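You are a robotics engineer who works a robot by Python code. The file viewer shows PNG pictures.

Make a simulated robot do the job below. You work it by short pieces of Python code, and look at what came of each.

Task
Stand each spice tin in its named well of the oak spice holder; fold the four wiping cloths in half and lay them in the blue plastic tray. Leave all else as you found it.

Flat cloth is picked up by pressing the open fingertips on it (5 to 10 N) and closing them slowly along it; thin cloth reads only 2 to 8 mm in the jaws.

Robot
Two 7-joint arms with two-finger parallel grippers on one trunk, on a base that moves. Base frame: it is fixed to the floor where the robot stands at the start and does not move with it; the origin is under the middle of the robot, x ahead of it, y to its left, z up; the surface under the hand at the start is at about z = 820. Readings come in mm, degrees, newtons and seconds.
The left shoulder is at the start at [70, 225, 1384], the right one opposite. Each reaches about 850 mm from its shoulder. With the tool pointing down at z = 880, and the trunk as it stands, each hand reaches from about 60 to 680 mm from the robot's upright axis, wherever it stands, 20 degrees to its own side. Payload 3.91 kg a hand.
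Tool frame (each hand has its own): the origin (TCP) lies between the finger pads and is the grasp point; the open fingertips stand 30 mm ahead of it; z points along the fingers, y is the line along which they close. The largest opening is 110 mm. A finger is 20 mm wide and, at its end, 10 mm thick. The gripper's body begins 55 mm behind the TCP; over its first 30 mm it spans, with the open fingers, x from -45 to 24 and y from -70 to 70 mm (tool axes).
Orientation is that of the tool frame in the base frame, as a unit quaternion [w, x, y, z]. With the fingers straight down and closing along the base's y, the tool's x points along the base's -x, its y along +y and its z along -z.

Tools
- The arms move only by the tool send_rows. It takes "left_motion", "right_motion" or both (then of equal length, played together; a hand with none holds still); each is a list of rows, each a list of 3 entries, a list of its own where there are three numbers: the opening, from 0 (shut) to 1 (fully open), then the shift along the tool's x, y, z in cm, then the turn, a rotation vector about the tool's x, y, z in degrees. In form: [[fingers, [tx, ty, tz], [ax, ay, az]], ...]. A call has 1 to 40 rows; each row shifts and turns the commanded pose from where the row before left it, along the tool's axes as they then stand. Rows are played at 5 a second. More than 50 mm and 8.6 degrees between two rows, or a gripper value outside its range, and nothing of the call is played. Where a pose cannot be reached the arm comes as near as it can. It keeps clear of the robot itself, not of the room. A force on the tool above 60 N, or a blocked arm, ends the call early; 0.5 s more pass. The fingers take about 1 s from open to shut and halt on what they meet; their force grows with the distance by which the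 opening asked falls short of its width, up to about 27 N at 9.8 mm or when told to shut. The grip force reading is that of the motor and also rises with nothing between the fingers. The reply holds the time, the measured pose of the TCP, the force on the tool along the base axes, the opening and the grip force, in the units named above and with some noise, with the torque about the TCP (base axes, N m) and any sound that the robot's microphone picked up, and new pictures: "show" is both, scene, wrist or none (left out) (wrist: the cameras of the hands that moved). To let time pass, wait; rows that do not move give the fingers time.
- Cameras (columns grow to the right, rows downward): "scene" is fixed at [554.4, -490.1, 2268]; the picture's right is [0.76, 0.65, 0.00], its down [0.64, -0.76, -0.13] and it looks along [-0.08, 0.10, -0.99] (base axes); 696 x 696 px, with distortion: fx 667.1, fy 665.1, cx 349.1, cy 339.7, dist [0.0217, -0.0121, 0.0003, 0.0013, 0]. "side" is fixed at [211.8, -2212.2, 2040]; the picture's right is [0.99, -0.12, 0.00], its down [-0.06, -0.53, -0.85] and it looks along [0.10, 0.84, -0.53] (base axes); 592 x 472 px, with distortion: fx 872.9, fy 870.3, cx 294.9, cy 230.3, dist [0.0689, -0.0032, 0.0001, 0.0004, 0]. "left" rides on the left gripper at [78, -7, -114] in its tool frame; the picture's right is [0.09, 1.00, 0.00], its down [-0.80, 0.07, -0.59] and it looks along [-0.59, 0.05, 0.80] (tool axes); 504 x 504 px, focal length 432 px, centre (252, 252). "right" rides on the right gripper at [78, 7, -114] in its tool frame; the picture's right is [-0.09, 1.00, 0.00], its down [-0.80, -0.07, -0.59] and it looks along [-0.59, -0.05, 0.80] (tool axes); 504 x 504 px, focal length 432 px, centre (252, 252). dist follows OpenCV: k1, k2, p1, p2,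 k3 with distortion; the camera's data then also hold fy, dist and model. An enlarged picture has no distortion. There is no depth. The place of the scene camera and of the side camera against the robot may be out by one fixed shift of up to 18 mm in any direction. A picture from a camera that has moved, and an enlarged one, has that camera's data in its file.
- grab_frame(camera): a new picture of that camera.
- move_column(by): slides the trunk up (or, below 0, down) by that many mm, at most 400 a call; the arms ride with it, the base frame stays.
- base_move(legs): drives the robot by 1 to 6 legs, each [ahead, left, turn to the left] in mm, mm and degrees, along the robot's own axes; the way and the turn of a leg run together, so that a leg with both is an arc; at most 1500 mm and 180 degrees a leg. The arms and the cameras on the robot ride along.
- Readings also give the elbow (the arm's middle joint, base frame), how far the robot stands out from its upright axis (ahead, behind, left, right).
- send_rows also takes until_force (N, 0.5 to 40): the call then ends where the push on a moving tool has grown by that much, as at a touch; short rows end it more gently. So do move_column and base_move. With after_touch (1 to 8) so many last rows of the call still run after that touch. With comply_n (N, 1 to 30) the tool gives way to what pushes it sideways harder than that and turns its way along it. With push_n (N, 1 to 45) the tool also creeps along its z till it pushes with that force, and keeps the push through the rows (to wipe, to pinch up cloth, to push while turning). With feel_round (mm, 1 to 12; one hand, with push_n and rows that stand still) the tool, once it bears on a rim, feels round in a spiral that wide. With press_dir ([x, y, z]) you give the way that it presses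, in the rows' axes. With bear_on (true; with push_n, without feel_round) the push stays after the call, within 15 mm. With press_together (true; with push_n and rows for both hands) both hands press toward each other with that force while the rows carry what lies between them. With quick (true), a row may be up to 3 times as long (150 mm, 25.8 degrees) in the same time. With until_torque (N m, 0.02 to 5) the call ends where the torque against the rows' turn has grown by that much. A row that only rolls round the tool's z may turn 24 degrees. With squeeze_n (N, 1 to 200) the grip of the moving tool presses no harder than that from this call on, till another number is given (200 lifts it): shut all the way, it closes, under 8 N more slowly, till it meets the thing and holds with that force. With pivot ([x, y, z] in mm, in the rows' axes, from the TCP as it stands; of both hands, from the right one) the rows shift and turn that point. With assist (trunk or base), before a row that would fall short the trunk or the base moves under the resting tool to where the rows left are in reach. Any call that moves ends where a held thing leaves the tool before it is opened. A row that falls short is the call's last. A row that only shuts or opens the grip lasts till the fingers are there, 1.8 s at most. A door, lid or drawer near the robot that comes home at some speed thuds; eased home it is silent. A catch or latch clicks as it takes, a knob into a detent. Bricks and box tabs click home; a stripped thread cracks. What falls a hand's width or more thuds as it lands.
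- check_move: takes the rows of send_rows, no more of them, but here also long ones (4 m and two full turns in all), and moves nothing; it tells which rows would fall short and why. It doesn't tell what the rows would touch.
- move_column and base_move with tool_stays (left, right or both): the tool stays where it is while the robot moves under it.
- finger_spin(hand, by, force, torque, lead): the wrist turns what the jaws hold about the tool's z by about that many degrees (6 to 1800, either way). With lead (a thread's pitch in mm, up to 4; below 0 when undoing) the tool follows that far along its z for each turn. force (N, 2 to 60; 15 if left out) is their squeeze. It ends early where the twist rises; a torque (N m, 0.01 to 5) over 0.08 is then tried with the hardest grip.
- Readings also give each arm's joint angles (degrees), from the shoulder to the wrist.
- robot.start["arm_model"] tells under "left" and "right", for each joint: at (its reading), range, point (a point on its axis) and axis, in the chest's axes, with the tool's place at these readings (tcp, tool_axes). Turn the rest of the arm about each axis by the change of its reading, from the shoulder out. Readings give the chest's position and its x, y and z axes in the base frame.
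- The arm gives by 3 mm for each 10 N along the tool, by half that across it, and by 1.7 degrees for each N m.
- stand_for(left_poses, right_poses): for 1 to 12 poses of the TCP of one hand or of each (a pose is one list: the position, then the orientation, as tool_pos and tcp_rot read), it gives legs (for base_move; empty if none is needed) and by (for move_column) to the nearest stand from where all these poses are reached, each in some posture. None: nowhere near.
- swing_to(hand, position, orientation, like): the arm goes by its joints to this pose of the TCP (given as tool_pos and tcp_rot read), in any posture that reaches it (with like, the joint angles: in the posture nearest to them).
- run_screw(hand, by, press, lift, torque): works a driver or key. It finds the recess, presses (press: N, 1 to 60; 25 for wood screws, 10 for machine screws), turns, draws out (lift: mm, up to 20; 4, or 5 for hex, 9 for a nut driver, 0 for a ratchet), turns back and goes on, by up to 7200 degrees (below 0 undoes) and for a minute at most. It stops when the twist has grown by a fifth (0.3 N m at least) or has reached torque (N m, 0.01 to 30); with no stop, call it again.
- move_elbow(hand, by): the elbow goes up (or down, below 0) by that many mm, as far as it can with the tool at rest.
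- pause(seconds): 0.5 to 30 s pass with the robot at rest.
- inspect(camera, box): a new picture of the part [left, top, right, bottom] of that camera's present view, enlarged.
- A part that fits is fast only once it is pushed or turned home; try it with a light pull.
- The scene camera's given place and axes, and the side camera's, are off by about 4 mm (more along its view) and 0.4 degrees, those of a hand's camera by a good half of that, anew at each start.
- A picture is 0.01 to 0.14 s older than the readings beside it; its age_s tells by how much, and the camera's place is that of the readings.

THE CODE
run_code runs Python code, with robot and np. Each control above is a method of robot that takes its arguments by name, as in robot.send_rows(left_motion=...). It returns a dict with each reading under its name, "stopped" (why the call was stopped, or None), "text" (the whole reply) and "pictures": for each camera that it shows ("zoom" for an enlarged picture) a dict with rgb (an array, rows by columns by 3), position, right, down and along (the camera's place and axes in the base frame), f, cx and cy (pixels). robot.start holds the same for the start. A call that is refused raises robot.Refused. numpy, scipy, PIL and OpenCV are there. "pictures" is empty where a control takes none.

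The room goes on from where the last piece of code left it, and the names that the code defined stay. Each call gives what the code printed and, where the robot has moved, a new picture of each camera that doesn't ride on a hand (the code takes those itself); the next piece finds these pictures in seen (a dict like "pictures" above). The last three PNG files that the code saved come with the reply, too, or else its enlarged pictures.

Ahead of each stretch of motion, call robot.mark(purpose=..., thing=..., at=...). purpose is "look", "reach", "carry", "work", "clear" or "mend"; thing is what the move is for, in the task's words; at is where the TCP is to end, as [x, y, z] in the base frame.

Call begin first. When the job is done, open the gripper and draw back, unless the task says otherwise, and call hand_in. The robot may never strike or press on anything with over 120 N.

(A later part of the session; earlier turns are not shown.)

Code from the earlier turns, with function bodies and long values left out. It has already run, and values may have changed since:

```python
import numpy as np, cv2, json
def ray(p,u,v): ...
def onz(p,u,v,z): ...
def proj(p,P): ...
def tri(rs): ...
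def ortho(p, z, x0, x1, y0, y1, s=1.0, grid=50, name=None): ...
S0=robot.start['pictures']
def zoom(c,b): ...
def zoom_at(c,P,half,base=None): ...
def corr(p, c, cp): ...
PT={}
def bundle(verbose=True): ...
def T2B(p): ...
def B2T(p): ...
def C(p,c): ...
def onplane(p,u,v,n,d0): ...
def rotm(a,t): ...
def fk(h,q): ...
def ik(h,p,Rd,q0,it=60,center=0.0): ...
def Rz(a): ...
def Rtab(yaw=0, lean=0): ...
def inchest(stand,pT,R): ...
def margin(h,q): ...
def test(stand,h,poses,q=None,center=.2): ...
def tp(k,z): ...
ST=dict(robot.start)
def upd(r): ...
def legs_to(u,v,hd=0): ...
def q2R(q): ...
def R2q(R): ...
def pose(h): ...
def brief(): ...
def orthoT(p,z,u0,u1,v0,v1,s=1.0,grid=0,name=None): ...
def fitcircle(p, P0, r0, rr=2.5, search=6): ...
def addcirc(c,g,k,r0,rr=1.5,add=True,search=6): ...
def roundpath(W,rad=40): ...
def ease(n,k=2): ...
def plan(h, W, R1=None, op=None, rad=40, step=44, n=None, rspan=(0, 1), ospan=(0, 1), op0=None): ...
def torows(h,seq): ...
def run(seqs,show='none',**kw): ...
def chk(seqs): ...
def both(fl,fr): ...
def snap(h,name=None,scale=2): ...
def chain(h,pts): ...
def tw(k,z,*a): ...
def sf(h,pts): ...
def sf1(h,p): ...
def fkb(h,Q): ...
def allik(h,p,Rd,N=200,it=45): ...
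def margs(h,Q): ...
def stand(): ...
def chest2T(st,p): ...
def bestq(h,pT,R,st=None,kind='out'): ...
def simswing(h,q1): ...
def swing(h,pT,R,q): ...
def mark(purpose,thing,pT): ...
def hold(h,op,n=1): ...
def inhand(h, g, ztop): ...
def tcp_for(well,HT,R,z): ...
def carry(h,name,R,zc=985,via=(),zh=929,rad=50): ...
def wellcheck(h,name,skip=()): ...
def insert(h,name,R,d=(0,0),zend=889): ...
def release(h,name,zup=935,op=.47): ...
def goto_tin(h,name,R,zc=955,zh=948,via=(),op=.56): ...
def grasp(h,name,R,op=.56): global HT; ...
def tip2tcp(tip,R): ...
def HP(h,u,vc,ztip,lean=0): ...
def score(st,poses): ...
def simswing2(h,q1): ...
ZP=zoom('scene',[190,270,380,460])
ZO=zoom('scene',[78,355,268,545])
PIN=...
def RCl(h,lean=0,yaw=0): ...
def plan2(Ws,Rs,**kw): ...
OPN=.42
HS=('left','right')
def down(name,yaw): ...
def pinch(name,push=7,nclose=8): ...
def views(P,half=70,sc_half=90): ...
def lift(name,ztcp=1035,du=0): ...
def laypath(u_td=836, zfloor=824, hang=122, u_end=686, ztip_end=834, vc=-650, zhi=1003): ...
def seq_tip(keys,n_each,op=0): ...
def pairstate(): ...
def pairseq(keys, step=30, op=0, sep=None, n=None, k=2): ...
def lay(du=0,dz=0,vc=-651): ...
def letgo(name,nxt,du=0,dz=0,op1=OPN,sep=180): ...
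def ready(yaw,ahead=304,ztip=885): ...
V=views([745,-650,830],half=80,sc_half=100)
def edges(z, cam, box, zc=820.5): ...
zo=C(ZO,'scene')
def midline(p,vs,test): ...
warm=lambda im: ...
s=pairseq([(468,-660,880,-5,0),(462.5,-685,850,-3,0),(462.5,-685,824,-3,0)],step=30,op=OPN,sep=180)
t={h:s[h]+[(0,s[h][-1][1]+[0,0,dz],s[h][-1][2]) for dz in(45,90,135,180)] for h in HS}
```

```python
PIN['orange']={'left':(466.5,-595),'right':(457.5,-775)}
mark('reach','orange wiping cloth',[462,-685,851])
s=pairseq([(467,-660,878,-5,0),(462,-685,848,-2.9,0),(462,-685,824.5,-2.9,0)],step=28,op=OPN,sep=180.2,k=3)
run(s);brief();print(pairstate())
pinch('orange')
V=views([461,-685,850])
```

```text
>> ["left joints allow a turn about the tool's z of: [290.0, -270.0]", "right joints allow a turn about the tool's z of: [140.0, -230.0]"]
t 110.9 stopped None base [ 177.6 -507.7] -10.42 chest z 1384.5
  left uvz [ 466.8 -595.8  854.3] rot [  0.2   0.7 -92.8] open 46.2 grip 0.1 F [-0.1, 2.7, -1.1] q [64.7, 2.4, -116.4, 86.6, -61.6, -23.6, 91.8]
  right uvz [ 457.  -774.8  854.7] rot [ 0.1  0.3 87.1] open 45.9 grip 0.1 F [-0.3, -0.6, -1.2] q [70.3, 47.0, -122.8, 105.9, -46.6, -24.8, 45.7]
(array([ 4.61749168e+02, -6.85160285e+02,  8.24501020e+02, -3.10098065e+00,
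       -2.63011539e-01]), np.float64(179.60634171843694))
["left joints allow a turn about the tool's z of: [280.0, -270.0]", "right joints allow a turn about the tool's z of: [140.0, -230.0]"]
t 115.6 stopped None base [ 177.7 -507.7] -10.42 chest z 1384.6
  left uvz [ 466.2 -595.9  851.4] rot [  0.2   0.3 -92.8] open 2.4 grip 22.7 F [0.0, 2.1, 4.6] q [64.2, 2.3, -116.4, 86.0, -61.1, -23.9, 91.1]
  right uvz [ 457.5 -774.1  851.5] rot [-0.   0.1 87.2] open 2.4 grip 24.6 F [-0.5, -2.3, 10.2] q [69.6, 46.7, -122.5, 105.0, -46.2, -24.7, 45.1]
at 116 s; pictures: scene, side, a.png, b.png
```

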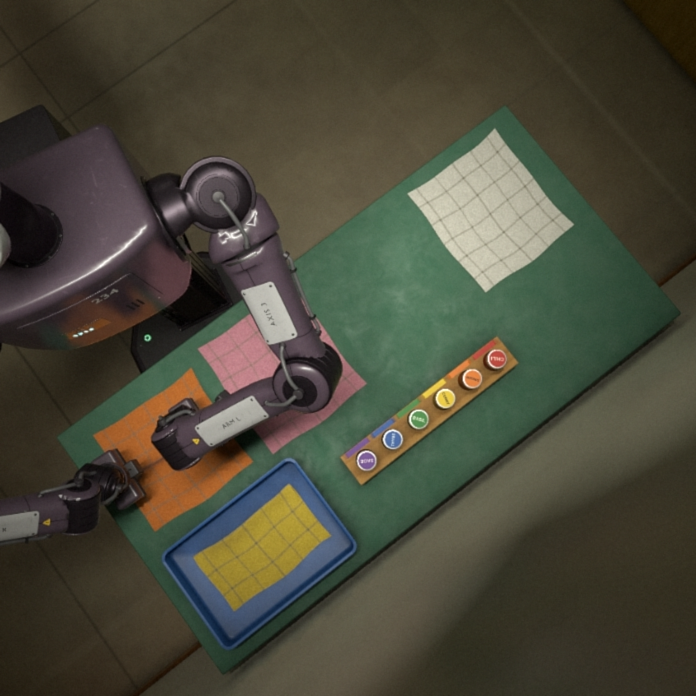

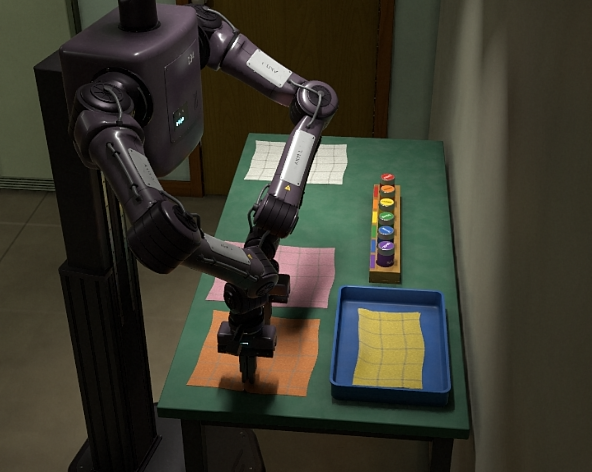

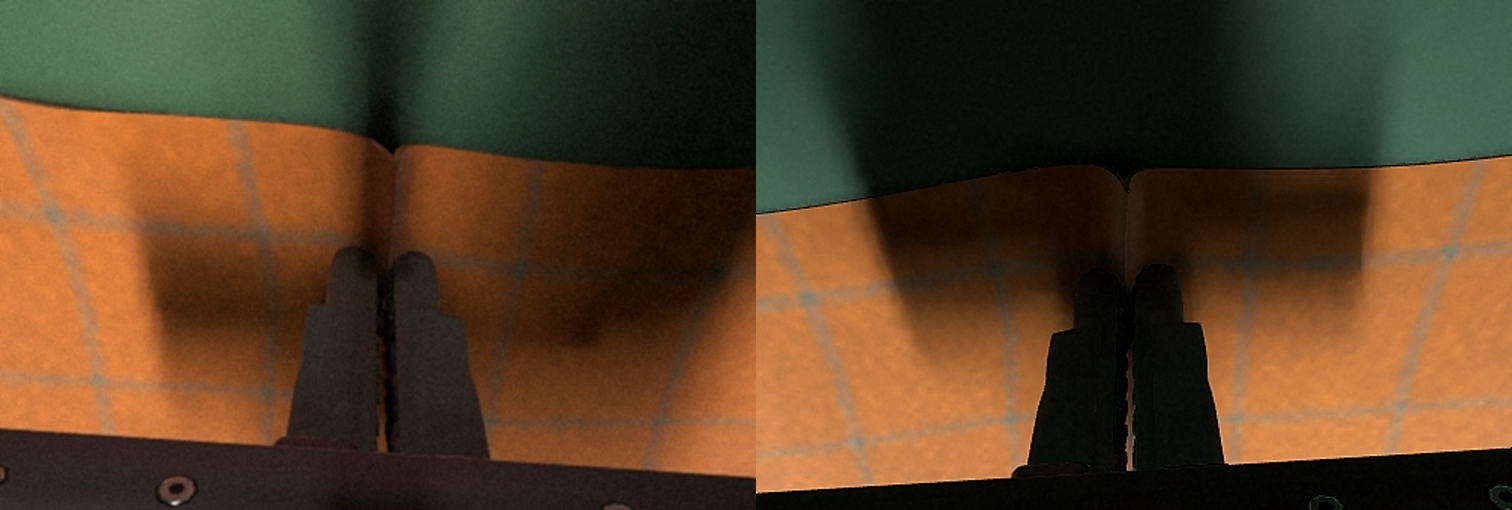

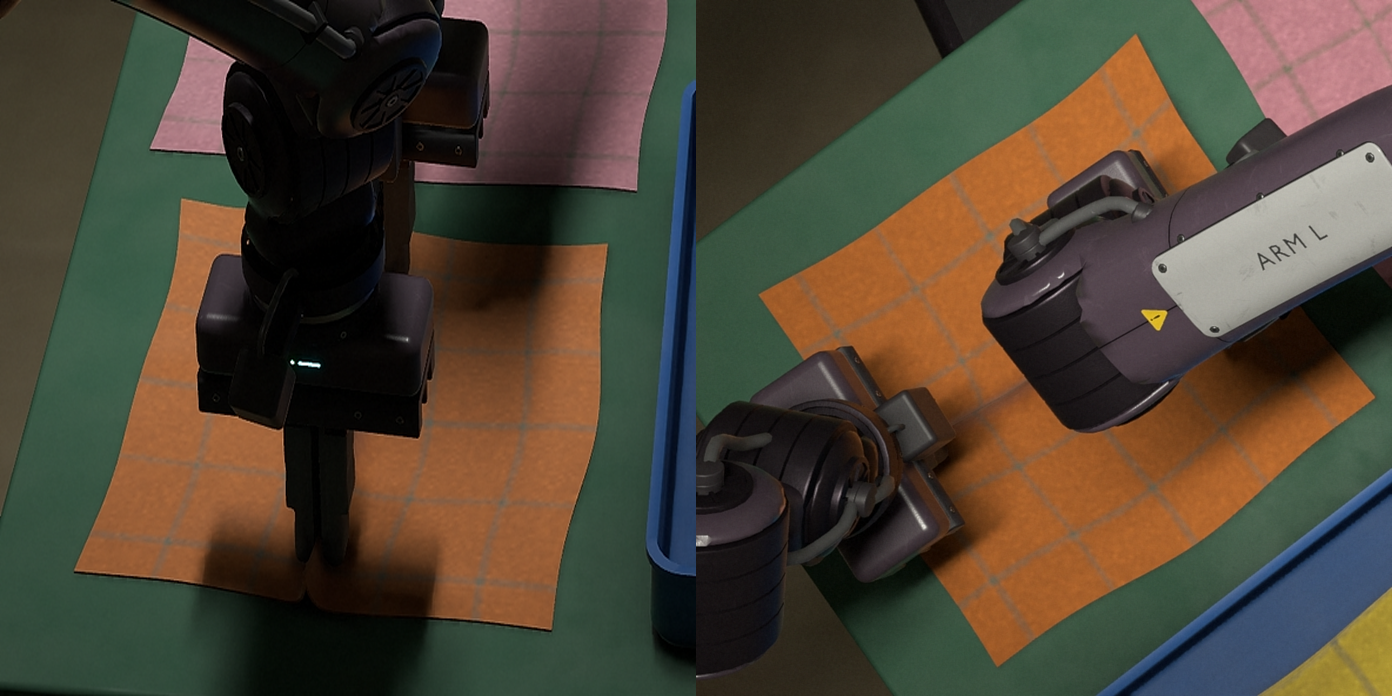

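```python
k0,sep0=pairstate();u,v=k0[:2];yw=k0[3]
mark('work','orange wiping cloth',[u,v,1000])
s=pairseq([(u,v,880,yw,0),(u+2,v,945,yw,0),(u+30,v+5,990,yw,2),(580,-665,1003,-1,8),(680,-652,1003,0,14),(785,-650,986,0,20),(822,-650,959,0,22)],step=28,k=3)
n=len(s['left']);print(n)
chk(s)
mark('carry','orange wiping cloth',[678,-650,866])
run(s);brief();print(pairstate())
V=views([780,-650,900],half=85)
```

```text
22
every row is in reach
>> ["left joints allow a turn about the tool's z of: [260.0, -260.0]", "right joints allow a turn about the tool's z of: [280.0, -230.0]"]
t 121.1 stopped None base [ 177.7 -507.7] -10.42 chest z 1382.8
  left uvz [ 812.1 -559.9  982.1] rot [ 16.9 -16.9 -88.8] open 2.4 grip 22.7 F [-0.1, -0.7, -2.2] q [87.6, 6.7, -119.4, 61.9, -54.5, -9.1, 69.1]
  right uvz [ 810.7 -739.4  981.2] rot [-16.9 -16.8  88.9] open 2.4 grip 24.9 F [-1.7, -0.1, -0.7] q [83.2, 17.9, -110.7, 60.1, -49.0, -7.0, 33.7]
(array([ 8.22397211e+02, -6.49649961e+02,  9.53742946e+02, -4.68975715e-01,
        2.15284240e+01]), np.float64(179.5470491886743))
at 123 s; pictures: scene, side, a.png, b.png
```

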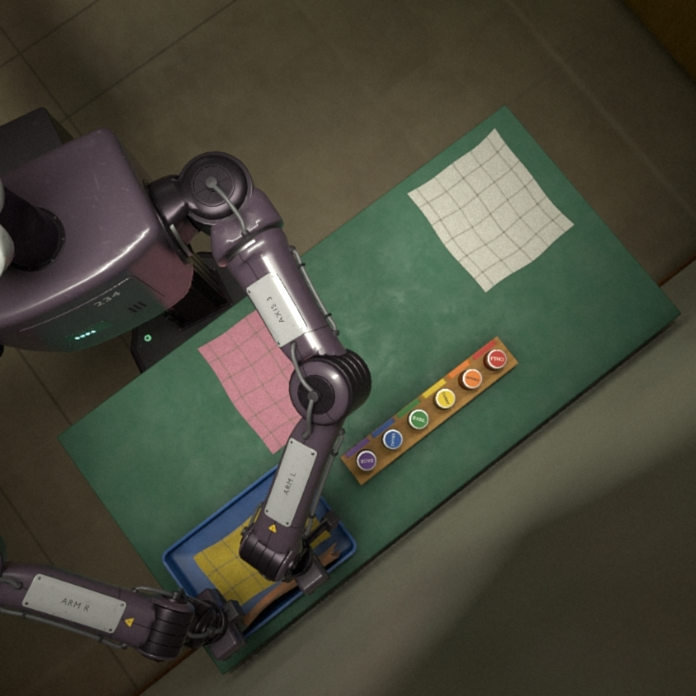

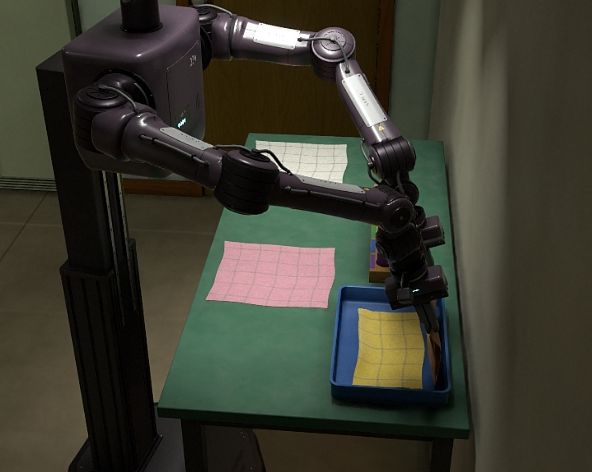

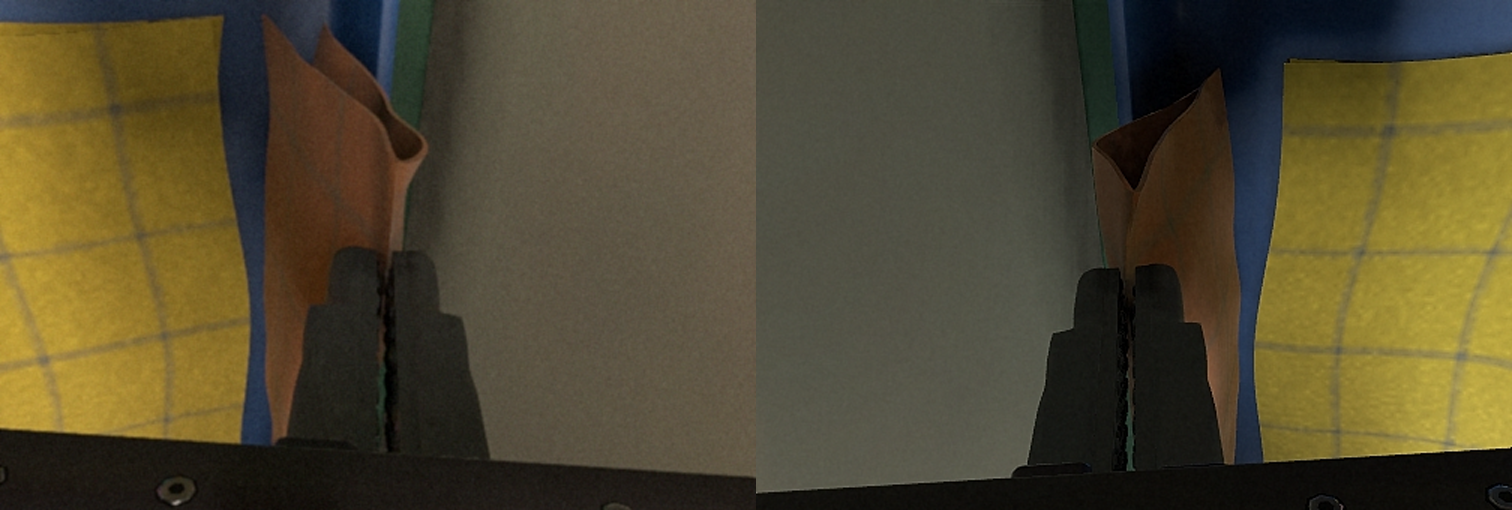

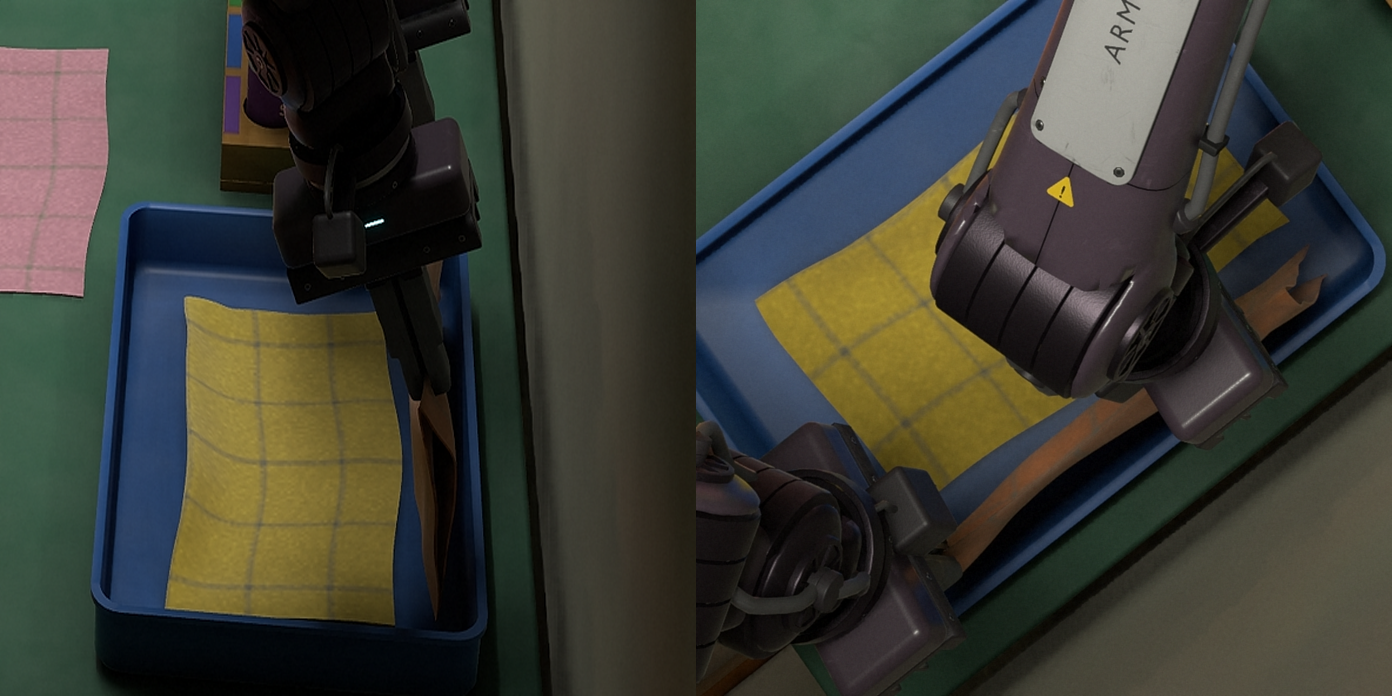

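```python
def lay(dz=0,vc=-651,du=0,go=True):
    s=pairseq([(804+du,vc,936+dz*.5,0,24),(773+du,vc,913+dz,0,28),(736+du,vc,884+dz,0,33),(709+du,vc,857+dz,0,38),(696+du,vc,841+dz,0,40)],step=18,k=2,sep=180.5)
    print(len(s['left']));chk(s)
    if go: run(s);brief();print(pairstate())
lay(dz=1)
V=views([730,-650,850],half=85)
```

```text
12
every row is in reach
>> ["left joints allow a turn about the tool's z of: [270.0, -260.0]", "right joints allow a turn about the tool's z of: [270.0, -210.0]"]
t 126.2 stopped None base [ 177.6 -507.7] -10.42 chest z 1384.0
  left uvz [ 676.  -561.5  864.7] rot [ 31.2 -31.3 -86.2] open 2.4 grip 23.4 F [-0.6, -1.9, -0.5] q [71.4, 4.7, -128.1, 78.2, -43.8, -50.9, 83.7]
  right uvz [ 677.9 -741.6  865.6] rot [-31.5 -31.5  85.9] open 2.4 grip 24.9 F [-0.3, 0.9, -1.1] q [68.0, 34.6, -124.6, 87.4, -3.4, -38.5, 22.6]
(array([ 6.96308586e+02, -6.51576862e+02,  8.42208939e+02,  6.42903701e-01,
        4.01190972e+01]), np.float64(180.051586012631))
at 126 s; pictures: scene, side, a.png, b.png
```

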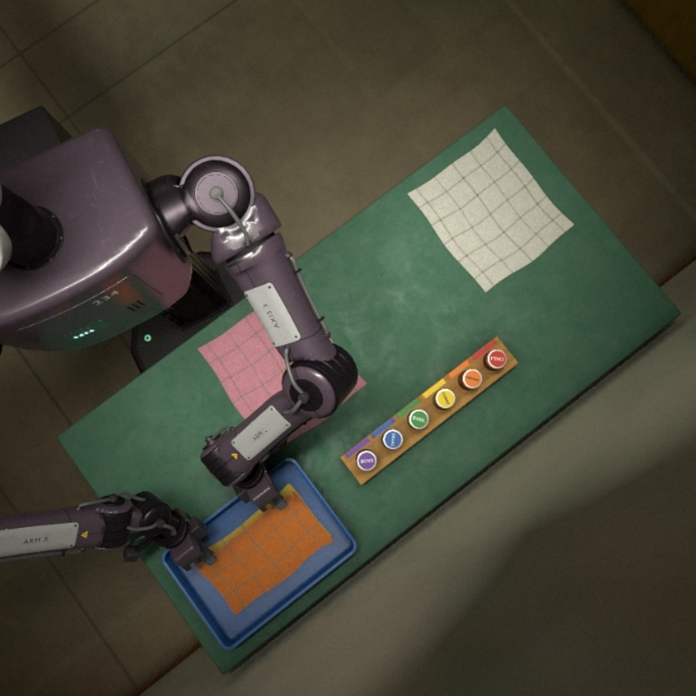

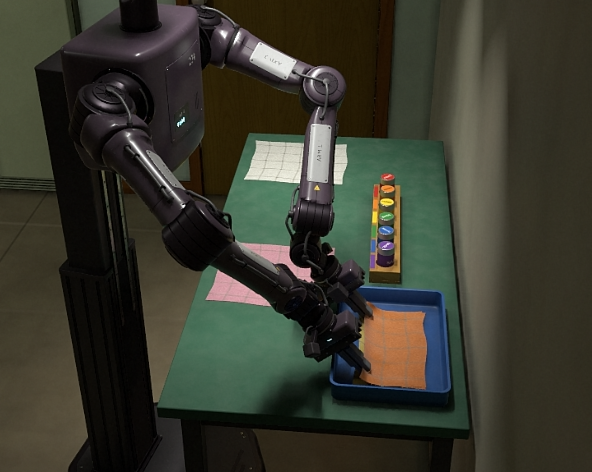

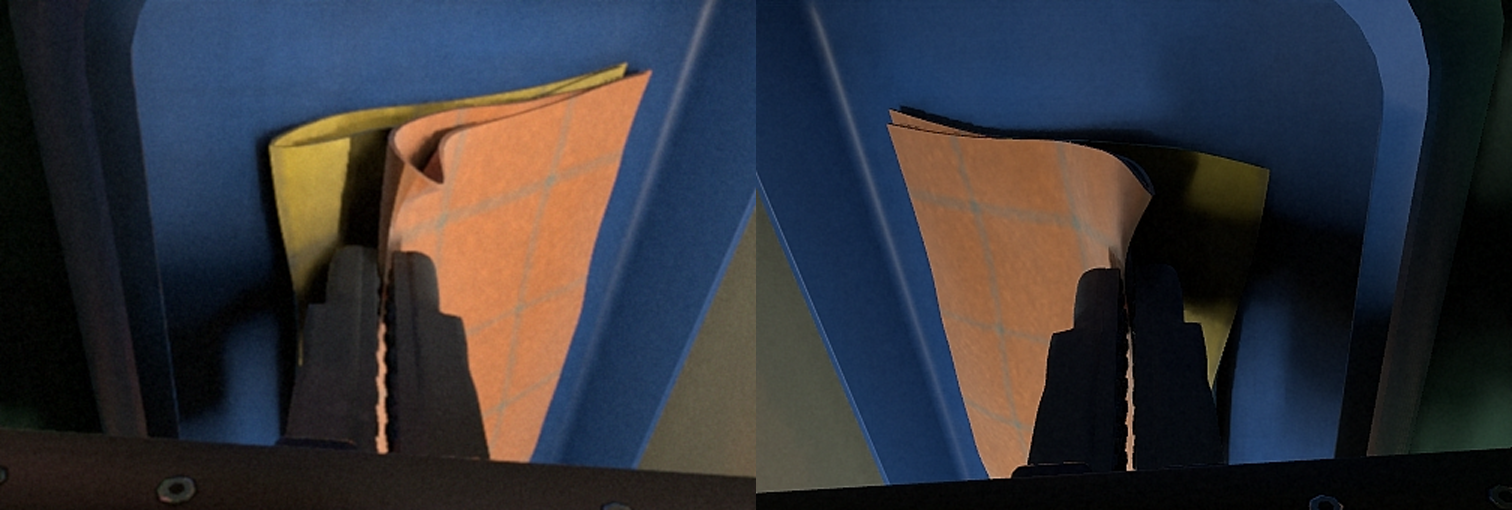

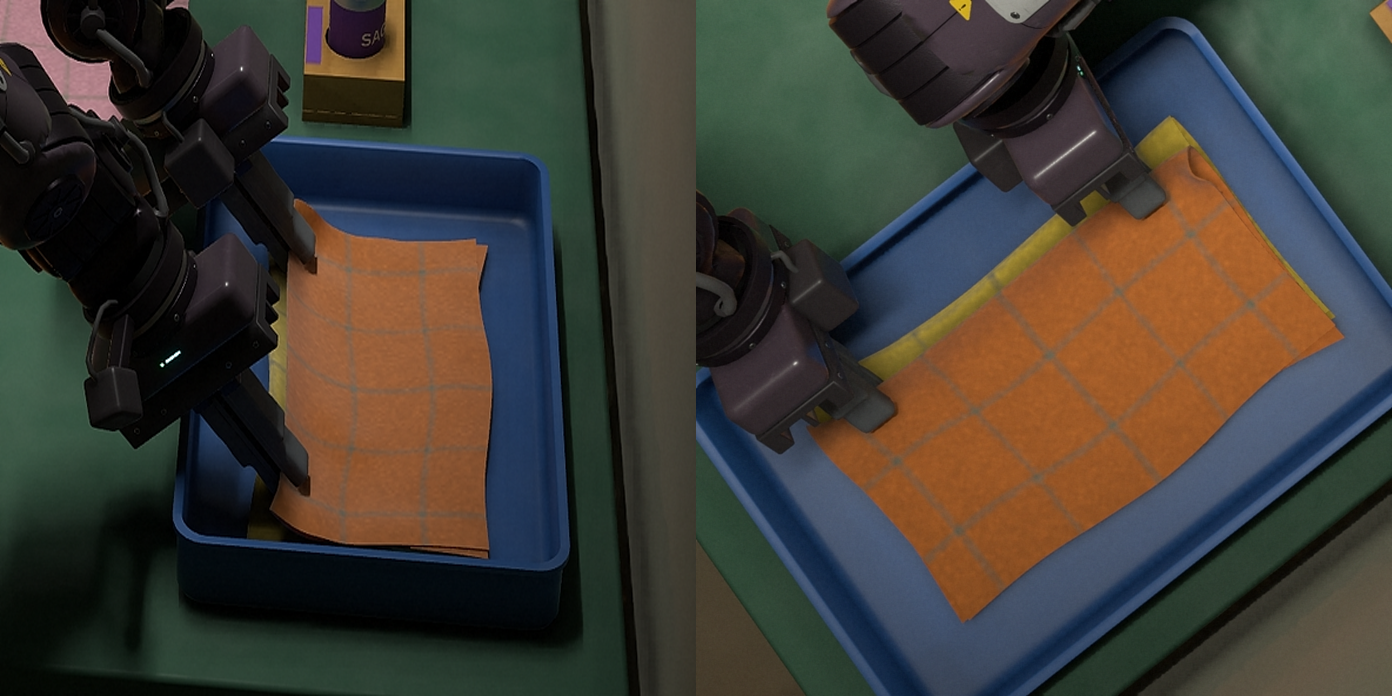

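```python
zp=C(zoom('scene',[190,270,380,460]),'scene')
print('P corners',[B2T(PT[k]).round(1) for k in('P_fl','P_fr','P_nl')])
print(midline(C(ZP,'scene'),[-460,-487,-505],lambda im: im[:,0]>im[:,1]*1.15))
print(midline(C(S0['scene'],'scene'),[-285,-307,-330],lambda im: im[:,0]>im[:,1]*1.15))
def outkeys():
    u,v,z=pairstate()[0][:3];return [(u-18,v,z+22,0,40),(u-40,v,z+52,0,36)]
for keys in ([(590,-600,925,0,20),(490,-440,895,-1,3),(463,-397,860,-1.5,0),(463,-397,824,-1.5,0)],):
    s=pairseq(outkeys()+keys,step=34,op=OPN,sep=180)
    t={h:s[h]+[(0,s[h][-1][1]+[0,0,dz],s[h][-1][2]) for dz in(45,90,135,180)] for h in HS}
    print(len(t['left']));chk(t)
```

```text
P corners [array([ 602.3, -266.2,  820.1]), array([ 600.7, -517.9,  820.2]), array([ 319.7, -260.9,  820.4])]
[(-460, np.float64(601.0), np.float64(324.25), np.float64(462.625)), (-487, np.float64(599.75), np.float64(321.0), np.float64(460.375)), (-505, np.float64(600.0), np.float64(318.5), np.float64(459.25))]
[(-285, np.float64(601.5), np.float64(322.5), np.float64(462.0)), (-307, np.float64(601.75), np.float64(325.25), np.float64(463.5)), (-330, np.float64(603.5), np.float64(326.5), np.float64(465.0))]
19
every row is in reach
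at 126 s; pictures: scene, side, 254_zoom.png
```

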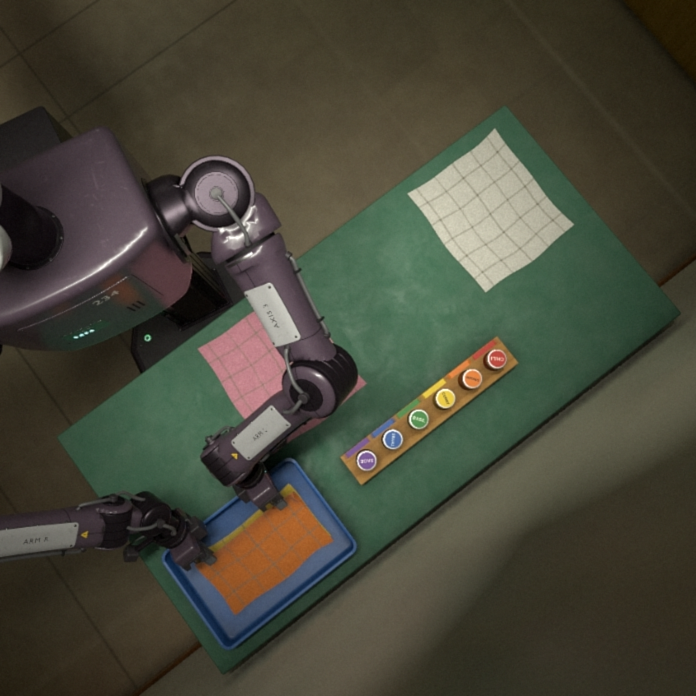

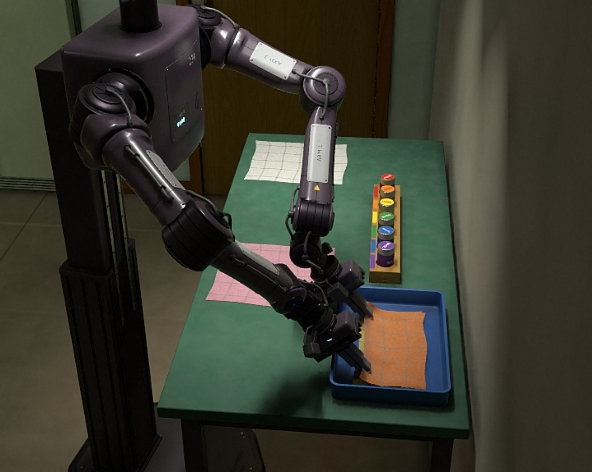

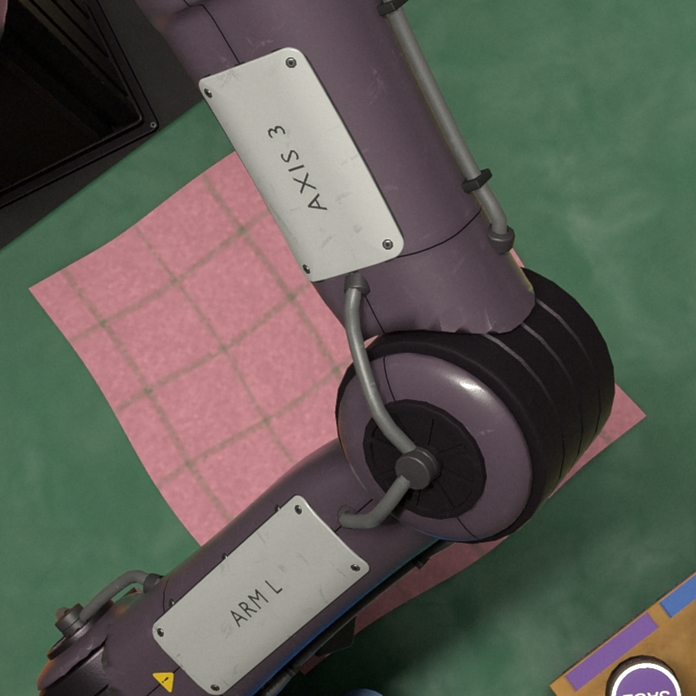

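```python
def letgo2(name,keys,nextname,at,op1=OPN,step=30):
    mark('clear',name+' wiping cloth',[650,-650,920])
    ks=outkeys()+keys
    run({h:hold(h,.15) for h in HS});print('open',ST['left_opening'],ST['right_opening'])
    if nextname: mark('reach',nextname+' wiping cloth',at)
    s=pairseq(ks,step=step,k=3,sep=180)
    for h in HS:
        s[h]=[(.15 if i<5 else min(op1,.15+(op1-.15)*(i-4)/3),P,R) for i,(o,P,R) in enumerate(s[h])]
    print(len(s['left']));chk(s);run(s);brief();print(pairstate())
PIN['pink']={'left':(463.5,-307),'right':(460.4,-487)}
letgo2('orange',[(600,-615,922,0,24),(490,-440,893,-1,3),(462,-397,852,-1,0),(462,-397,825,-1,0)],'pink',[462,-397,851])
V=views([745,-650,830],half=80,sc_half=100)
```

```text
>> ["left joints allow a turn about the tool's z of: [270.0, -260.0]", "right joints allow a turn about the tool's z of: [270.0, -210.0]"]
open 16.3 16.3
18
every row is in reach
>> ["left joints allow a turn about the tool's z of: [230.0, -130.0]", "right joints allow a turn about the tool's z of: [270.0, -130.0]"]
t 131.7 stopped None base [ 177.7 -507.7] -10.42 chest z 1385.2
  left uvz [ 462.7 -307.4  856.1] rot [ -0.1  -0.1 -90.7] open 45.9 grip 0.0 F [-1.4, -0.3, -1.8] q [63.9, 60.6, -124.2, 116.1, -39.2, -33.8, 53.0]
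  right uvz [ 460.9 -486.3  855.3] rot [-0.1 -0.3 88.8] open 46.2 grip 0.1 F [-1.0, -1.3, -0.8] q [59.3, -2.1, -112.3, 83.5, -65.2, -28.5, 76.3]
(array([ 4.61842271e+02, -3.96881209e+02,  8.25700210e+02, -5.35542015e-01,
        1.25400175e-01]), np.float64(178.72392292365353))
at 132 s; pictures: scene, side, a.png, b.png
```

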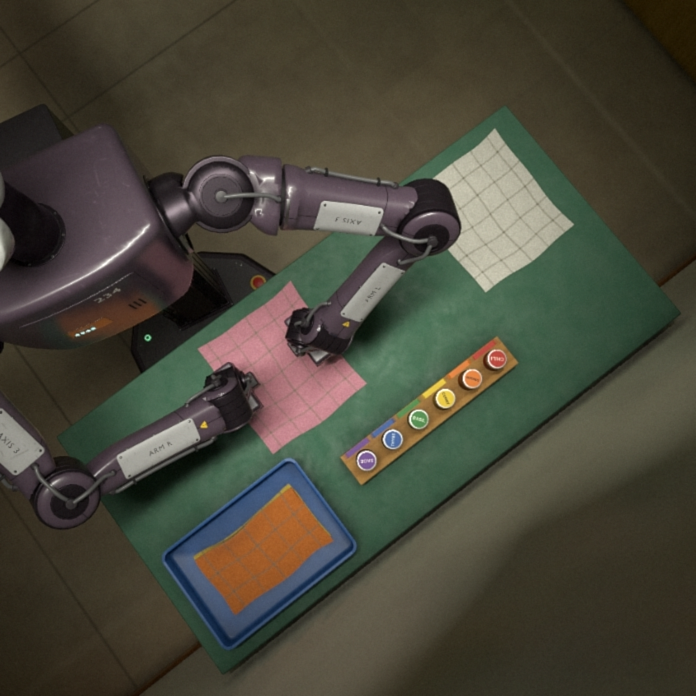

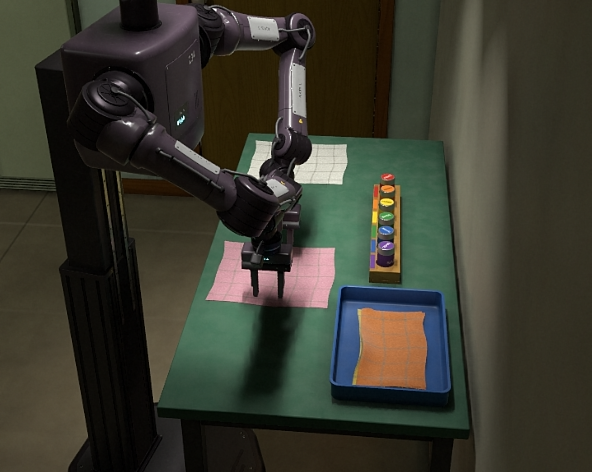

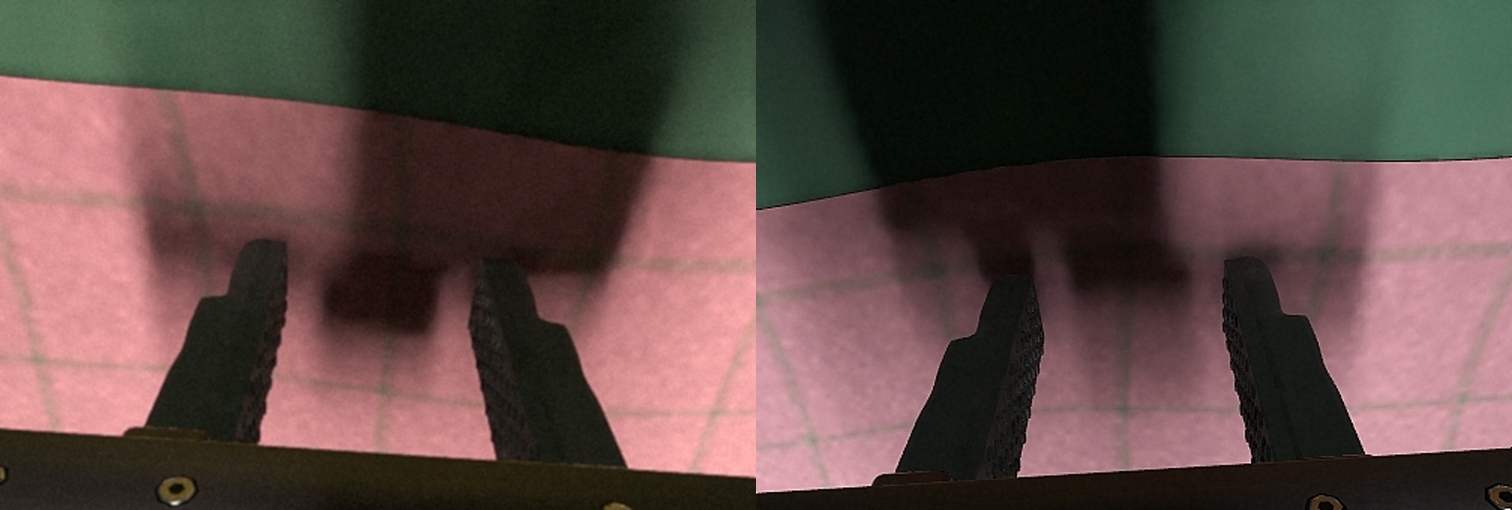

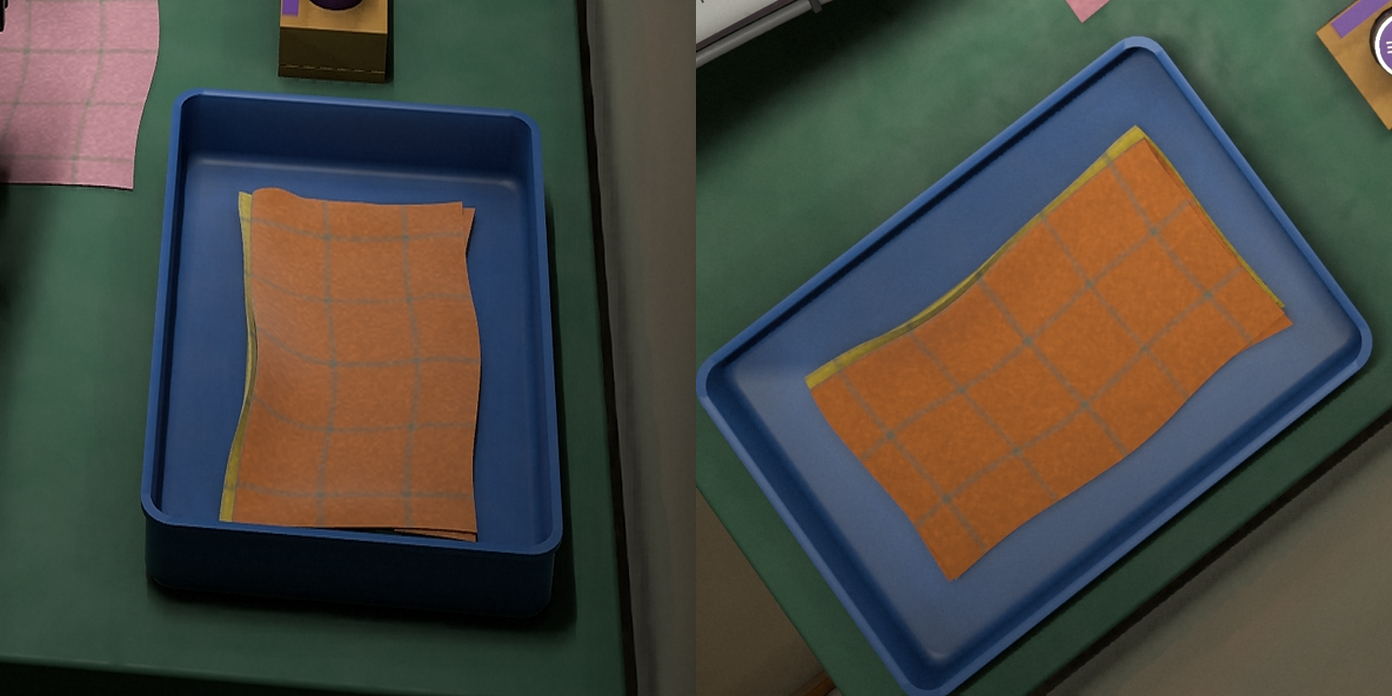

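```python
pinch('pink')
V=views([461,-397,850])
```

```text
["left joints allow a turn about the tool's z of: [230.0, -130.0]", "right joints allow a turn about the tool's z of: [270.0, -130.0]"]
t 136.9 stopped None base [ 177.7 -507.7] -10.42 chest z 1385.3
  left uvz [ 463.6 -308.9  851.3] rot [ -0.1  -0.3 -90.8] open 2.4 grip 27.0 F [2.3, 0.9, 8.9] q [63.0, 59.9, -123.8, 115.0, -38.5, -33.7, 52.4]
  right uvz [ 460.5 -485.2  851.6] rot [ 0.  -0.1 88.9] open 2.4 grip 27.4 F [-1.6, 0.0, 8.0] q [58.7, -2.4, -112.4, 82.4, -64.8, -28.5, 75.5]
at 137 s; pictures: scene, side, a.png, b.png
```

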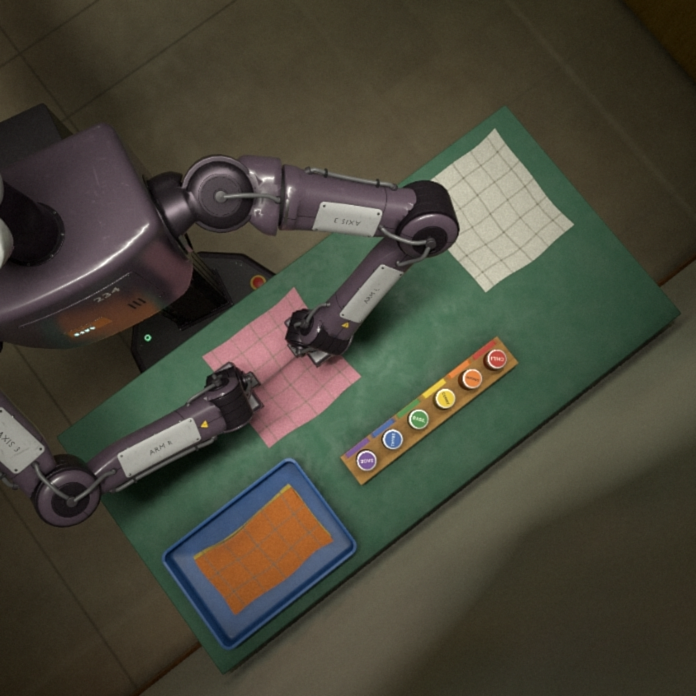

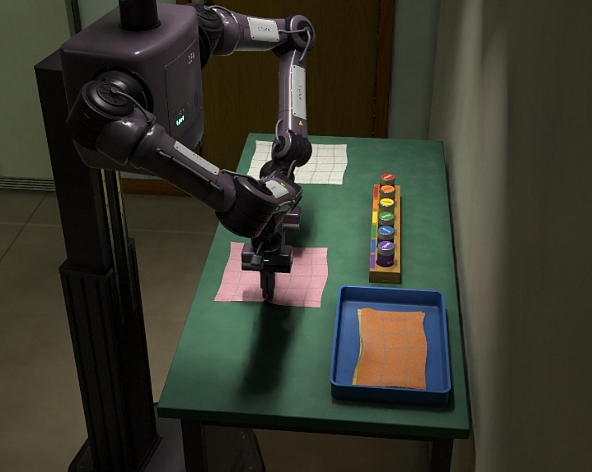

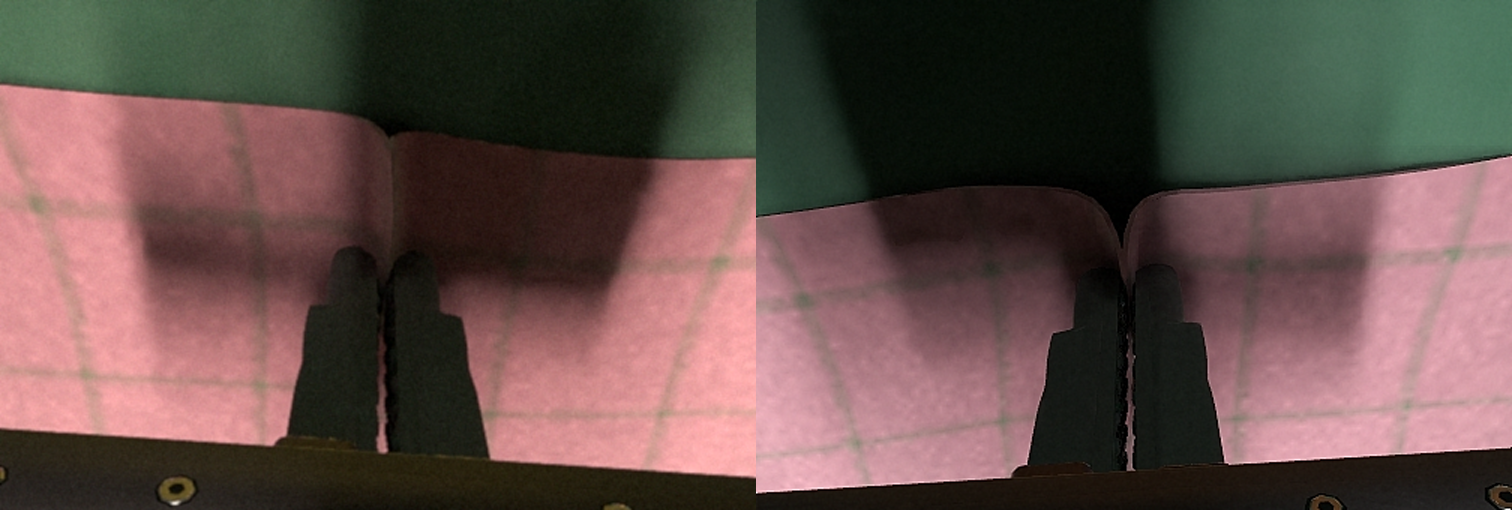

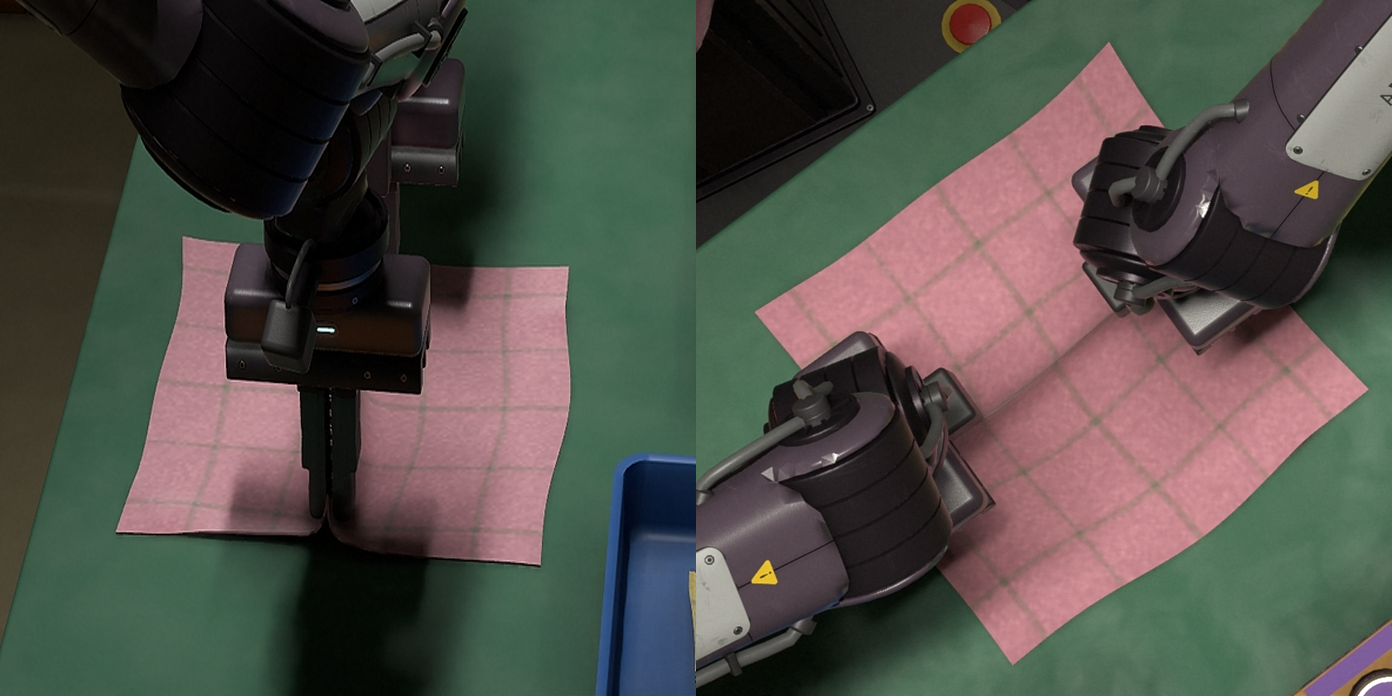

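```python
k0,sep0=pairstate();u,v=k0[:2];yw=k0[3]
mark('work','pink wiping cloth',[u,v,1000])
s=pairseq([(u,v,880,yw,0),(u+2,v,945,yw,0),(u+15,v-30,992,yw,1),(560,-570,1006,0,7),(680,-645,1006,0,14),(785,-651,990,0,20),(824,-651,963,0,22)],step=30,k=3)
n=len(s['left']);print(n)
chk(s)
mark('carry','pink wiping cloth',[678,-650,870])
run(s);brief();print(pairstate())
V=views([780,-650,900],half=85)
```

```text
25
every row is in reach
>> ["left joints allow a turn about the tool's z of: [260.0, -260.0]", "right joints allow a turn about the tool's z of: [280.0, -230.0]"]
t 143.1 stopped None base [ 177.7 -507.7] -10.42 chest z 1382.4
  left uvz [ 812.4 -562.7  985.3] rot [ 17.2 -16.8 -89. ] open 2.4 grip 27.5 F [-1.8, -1.4, -0.5] q [87.5, 6.4, -118.3, 61.4, -55.6, -9.5, 68.5]
  right uvz [ 812.8 -739.3  987.8] rot [-17.1 -17.1  89. ] open 2.0 grip 27.3 F [-0.3, 0.0, -1.1] q [87.4, 16.7, -117.9, 61.5, -46.0, -3.0, 38.8]
(array([ 8.23719627e+02, -6.50944029e+02,  9.58680022e+02,  1.52329830e-01,
        2.17199125e+01]), np.float64(176.75910005950536))
at 143 s; pictures: scene, side, a.png, b.png
```

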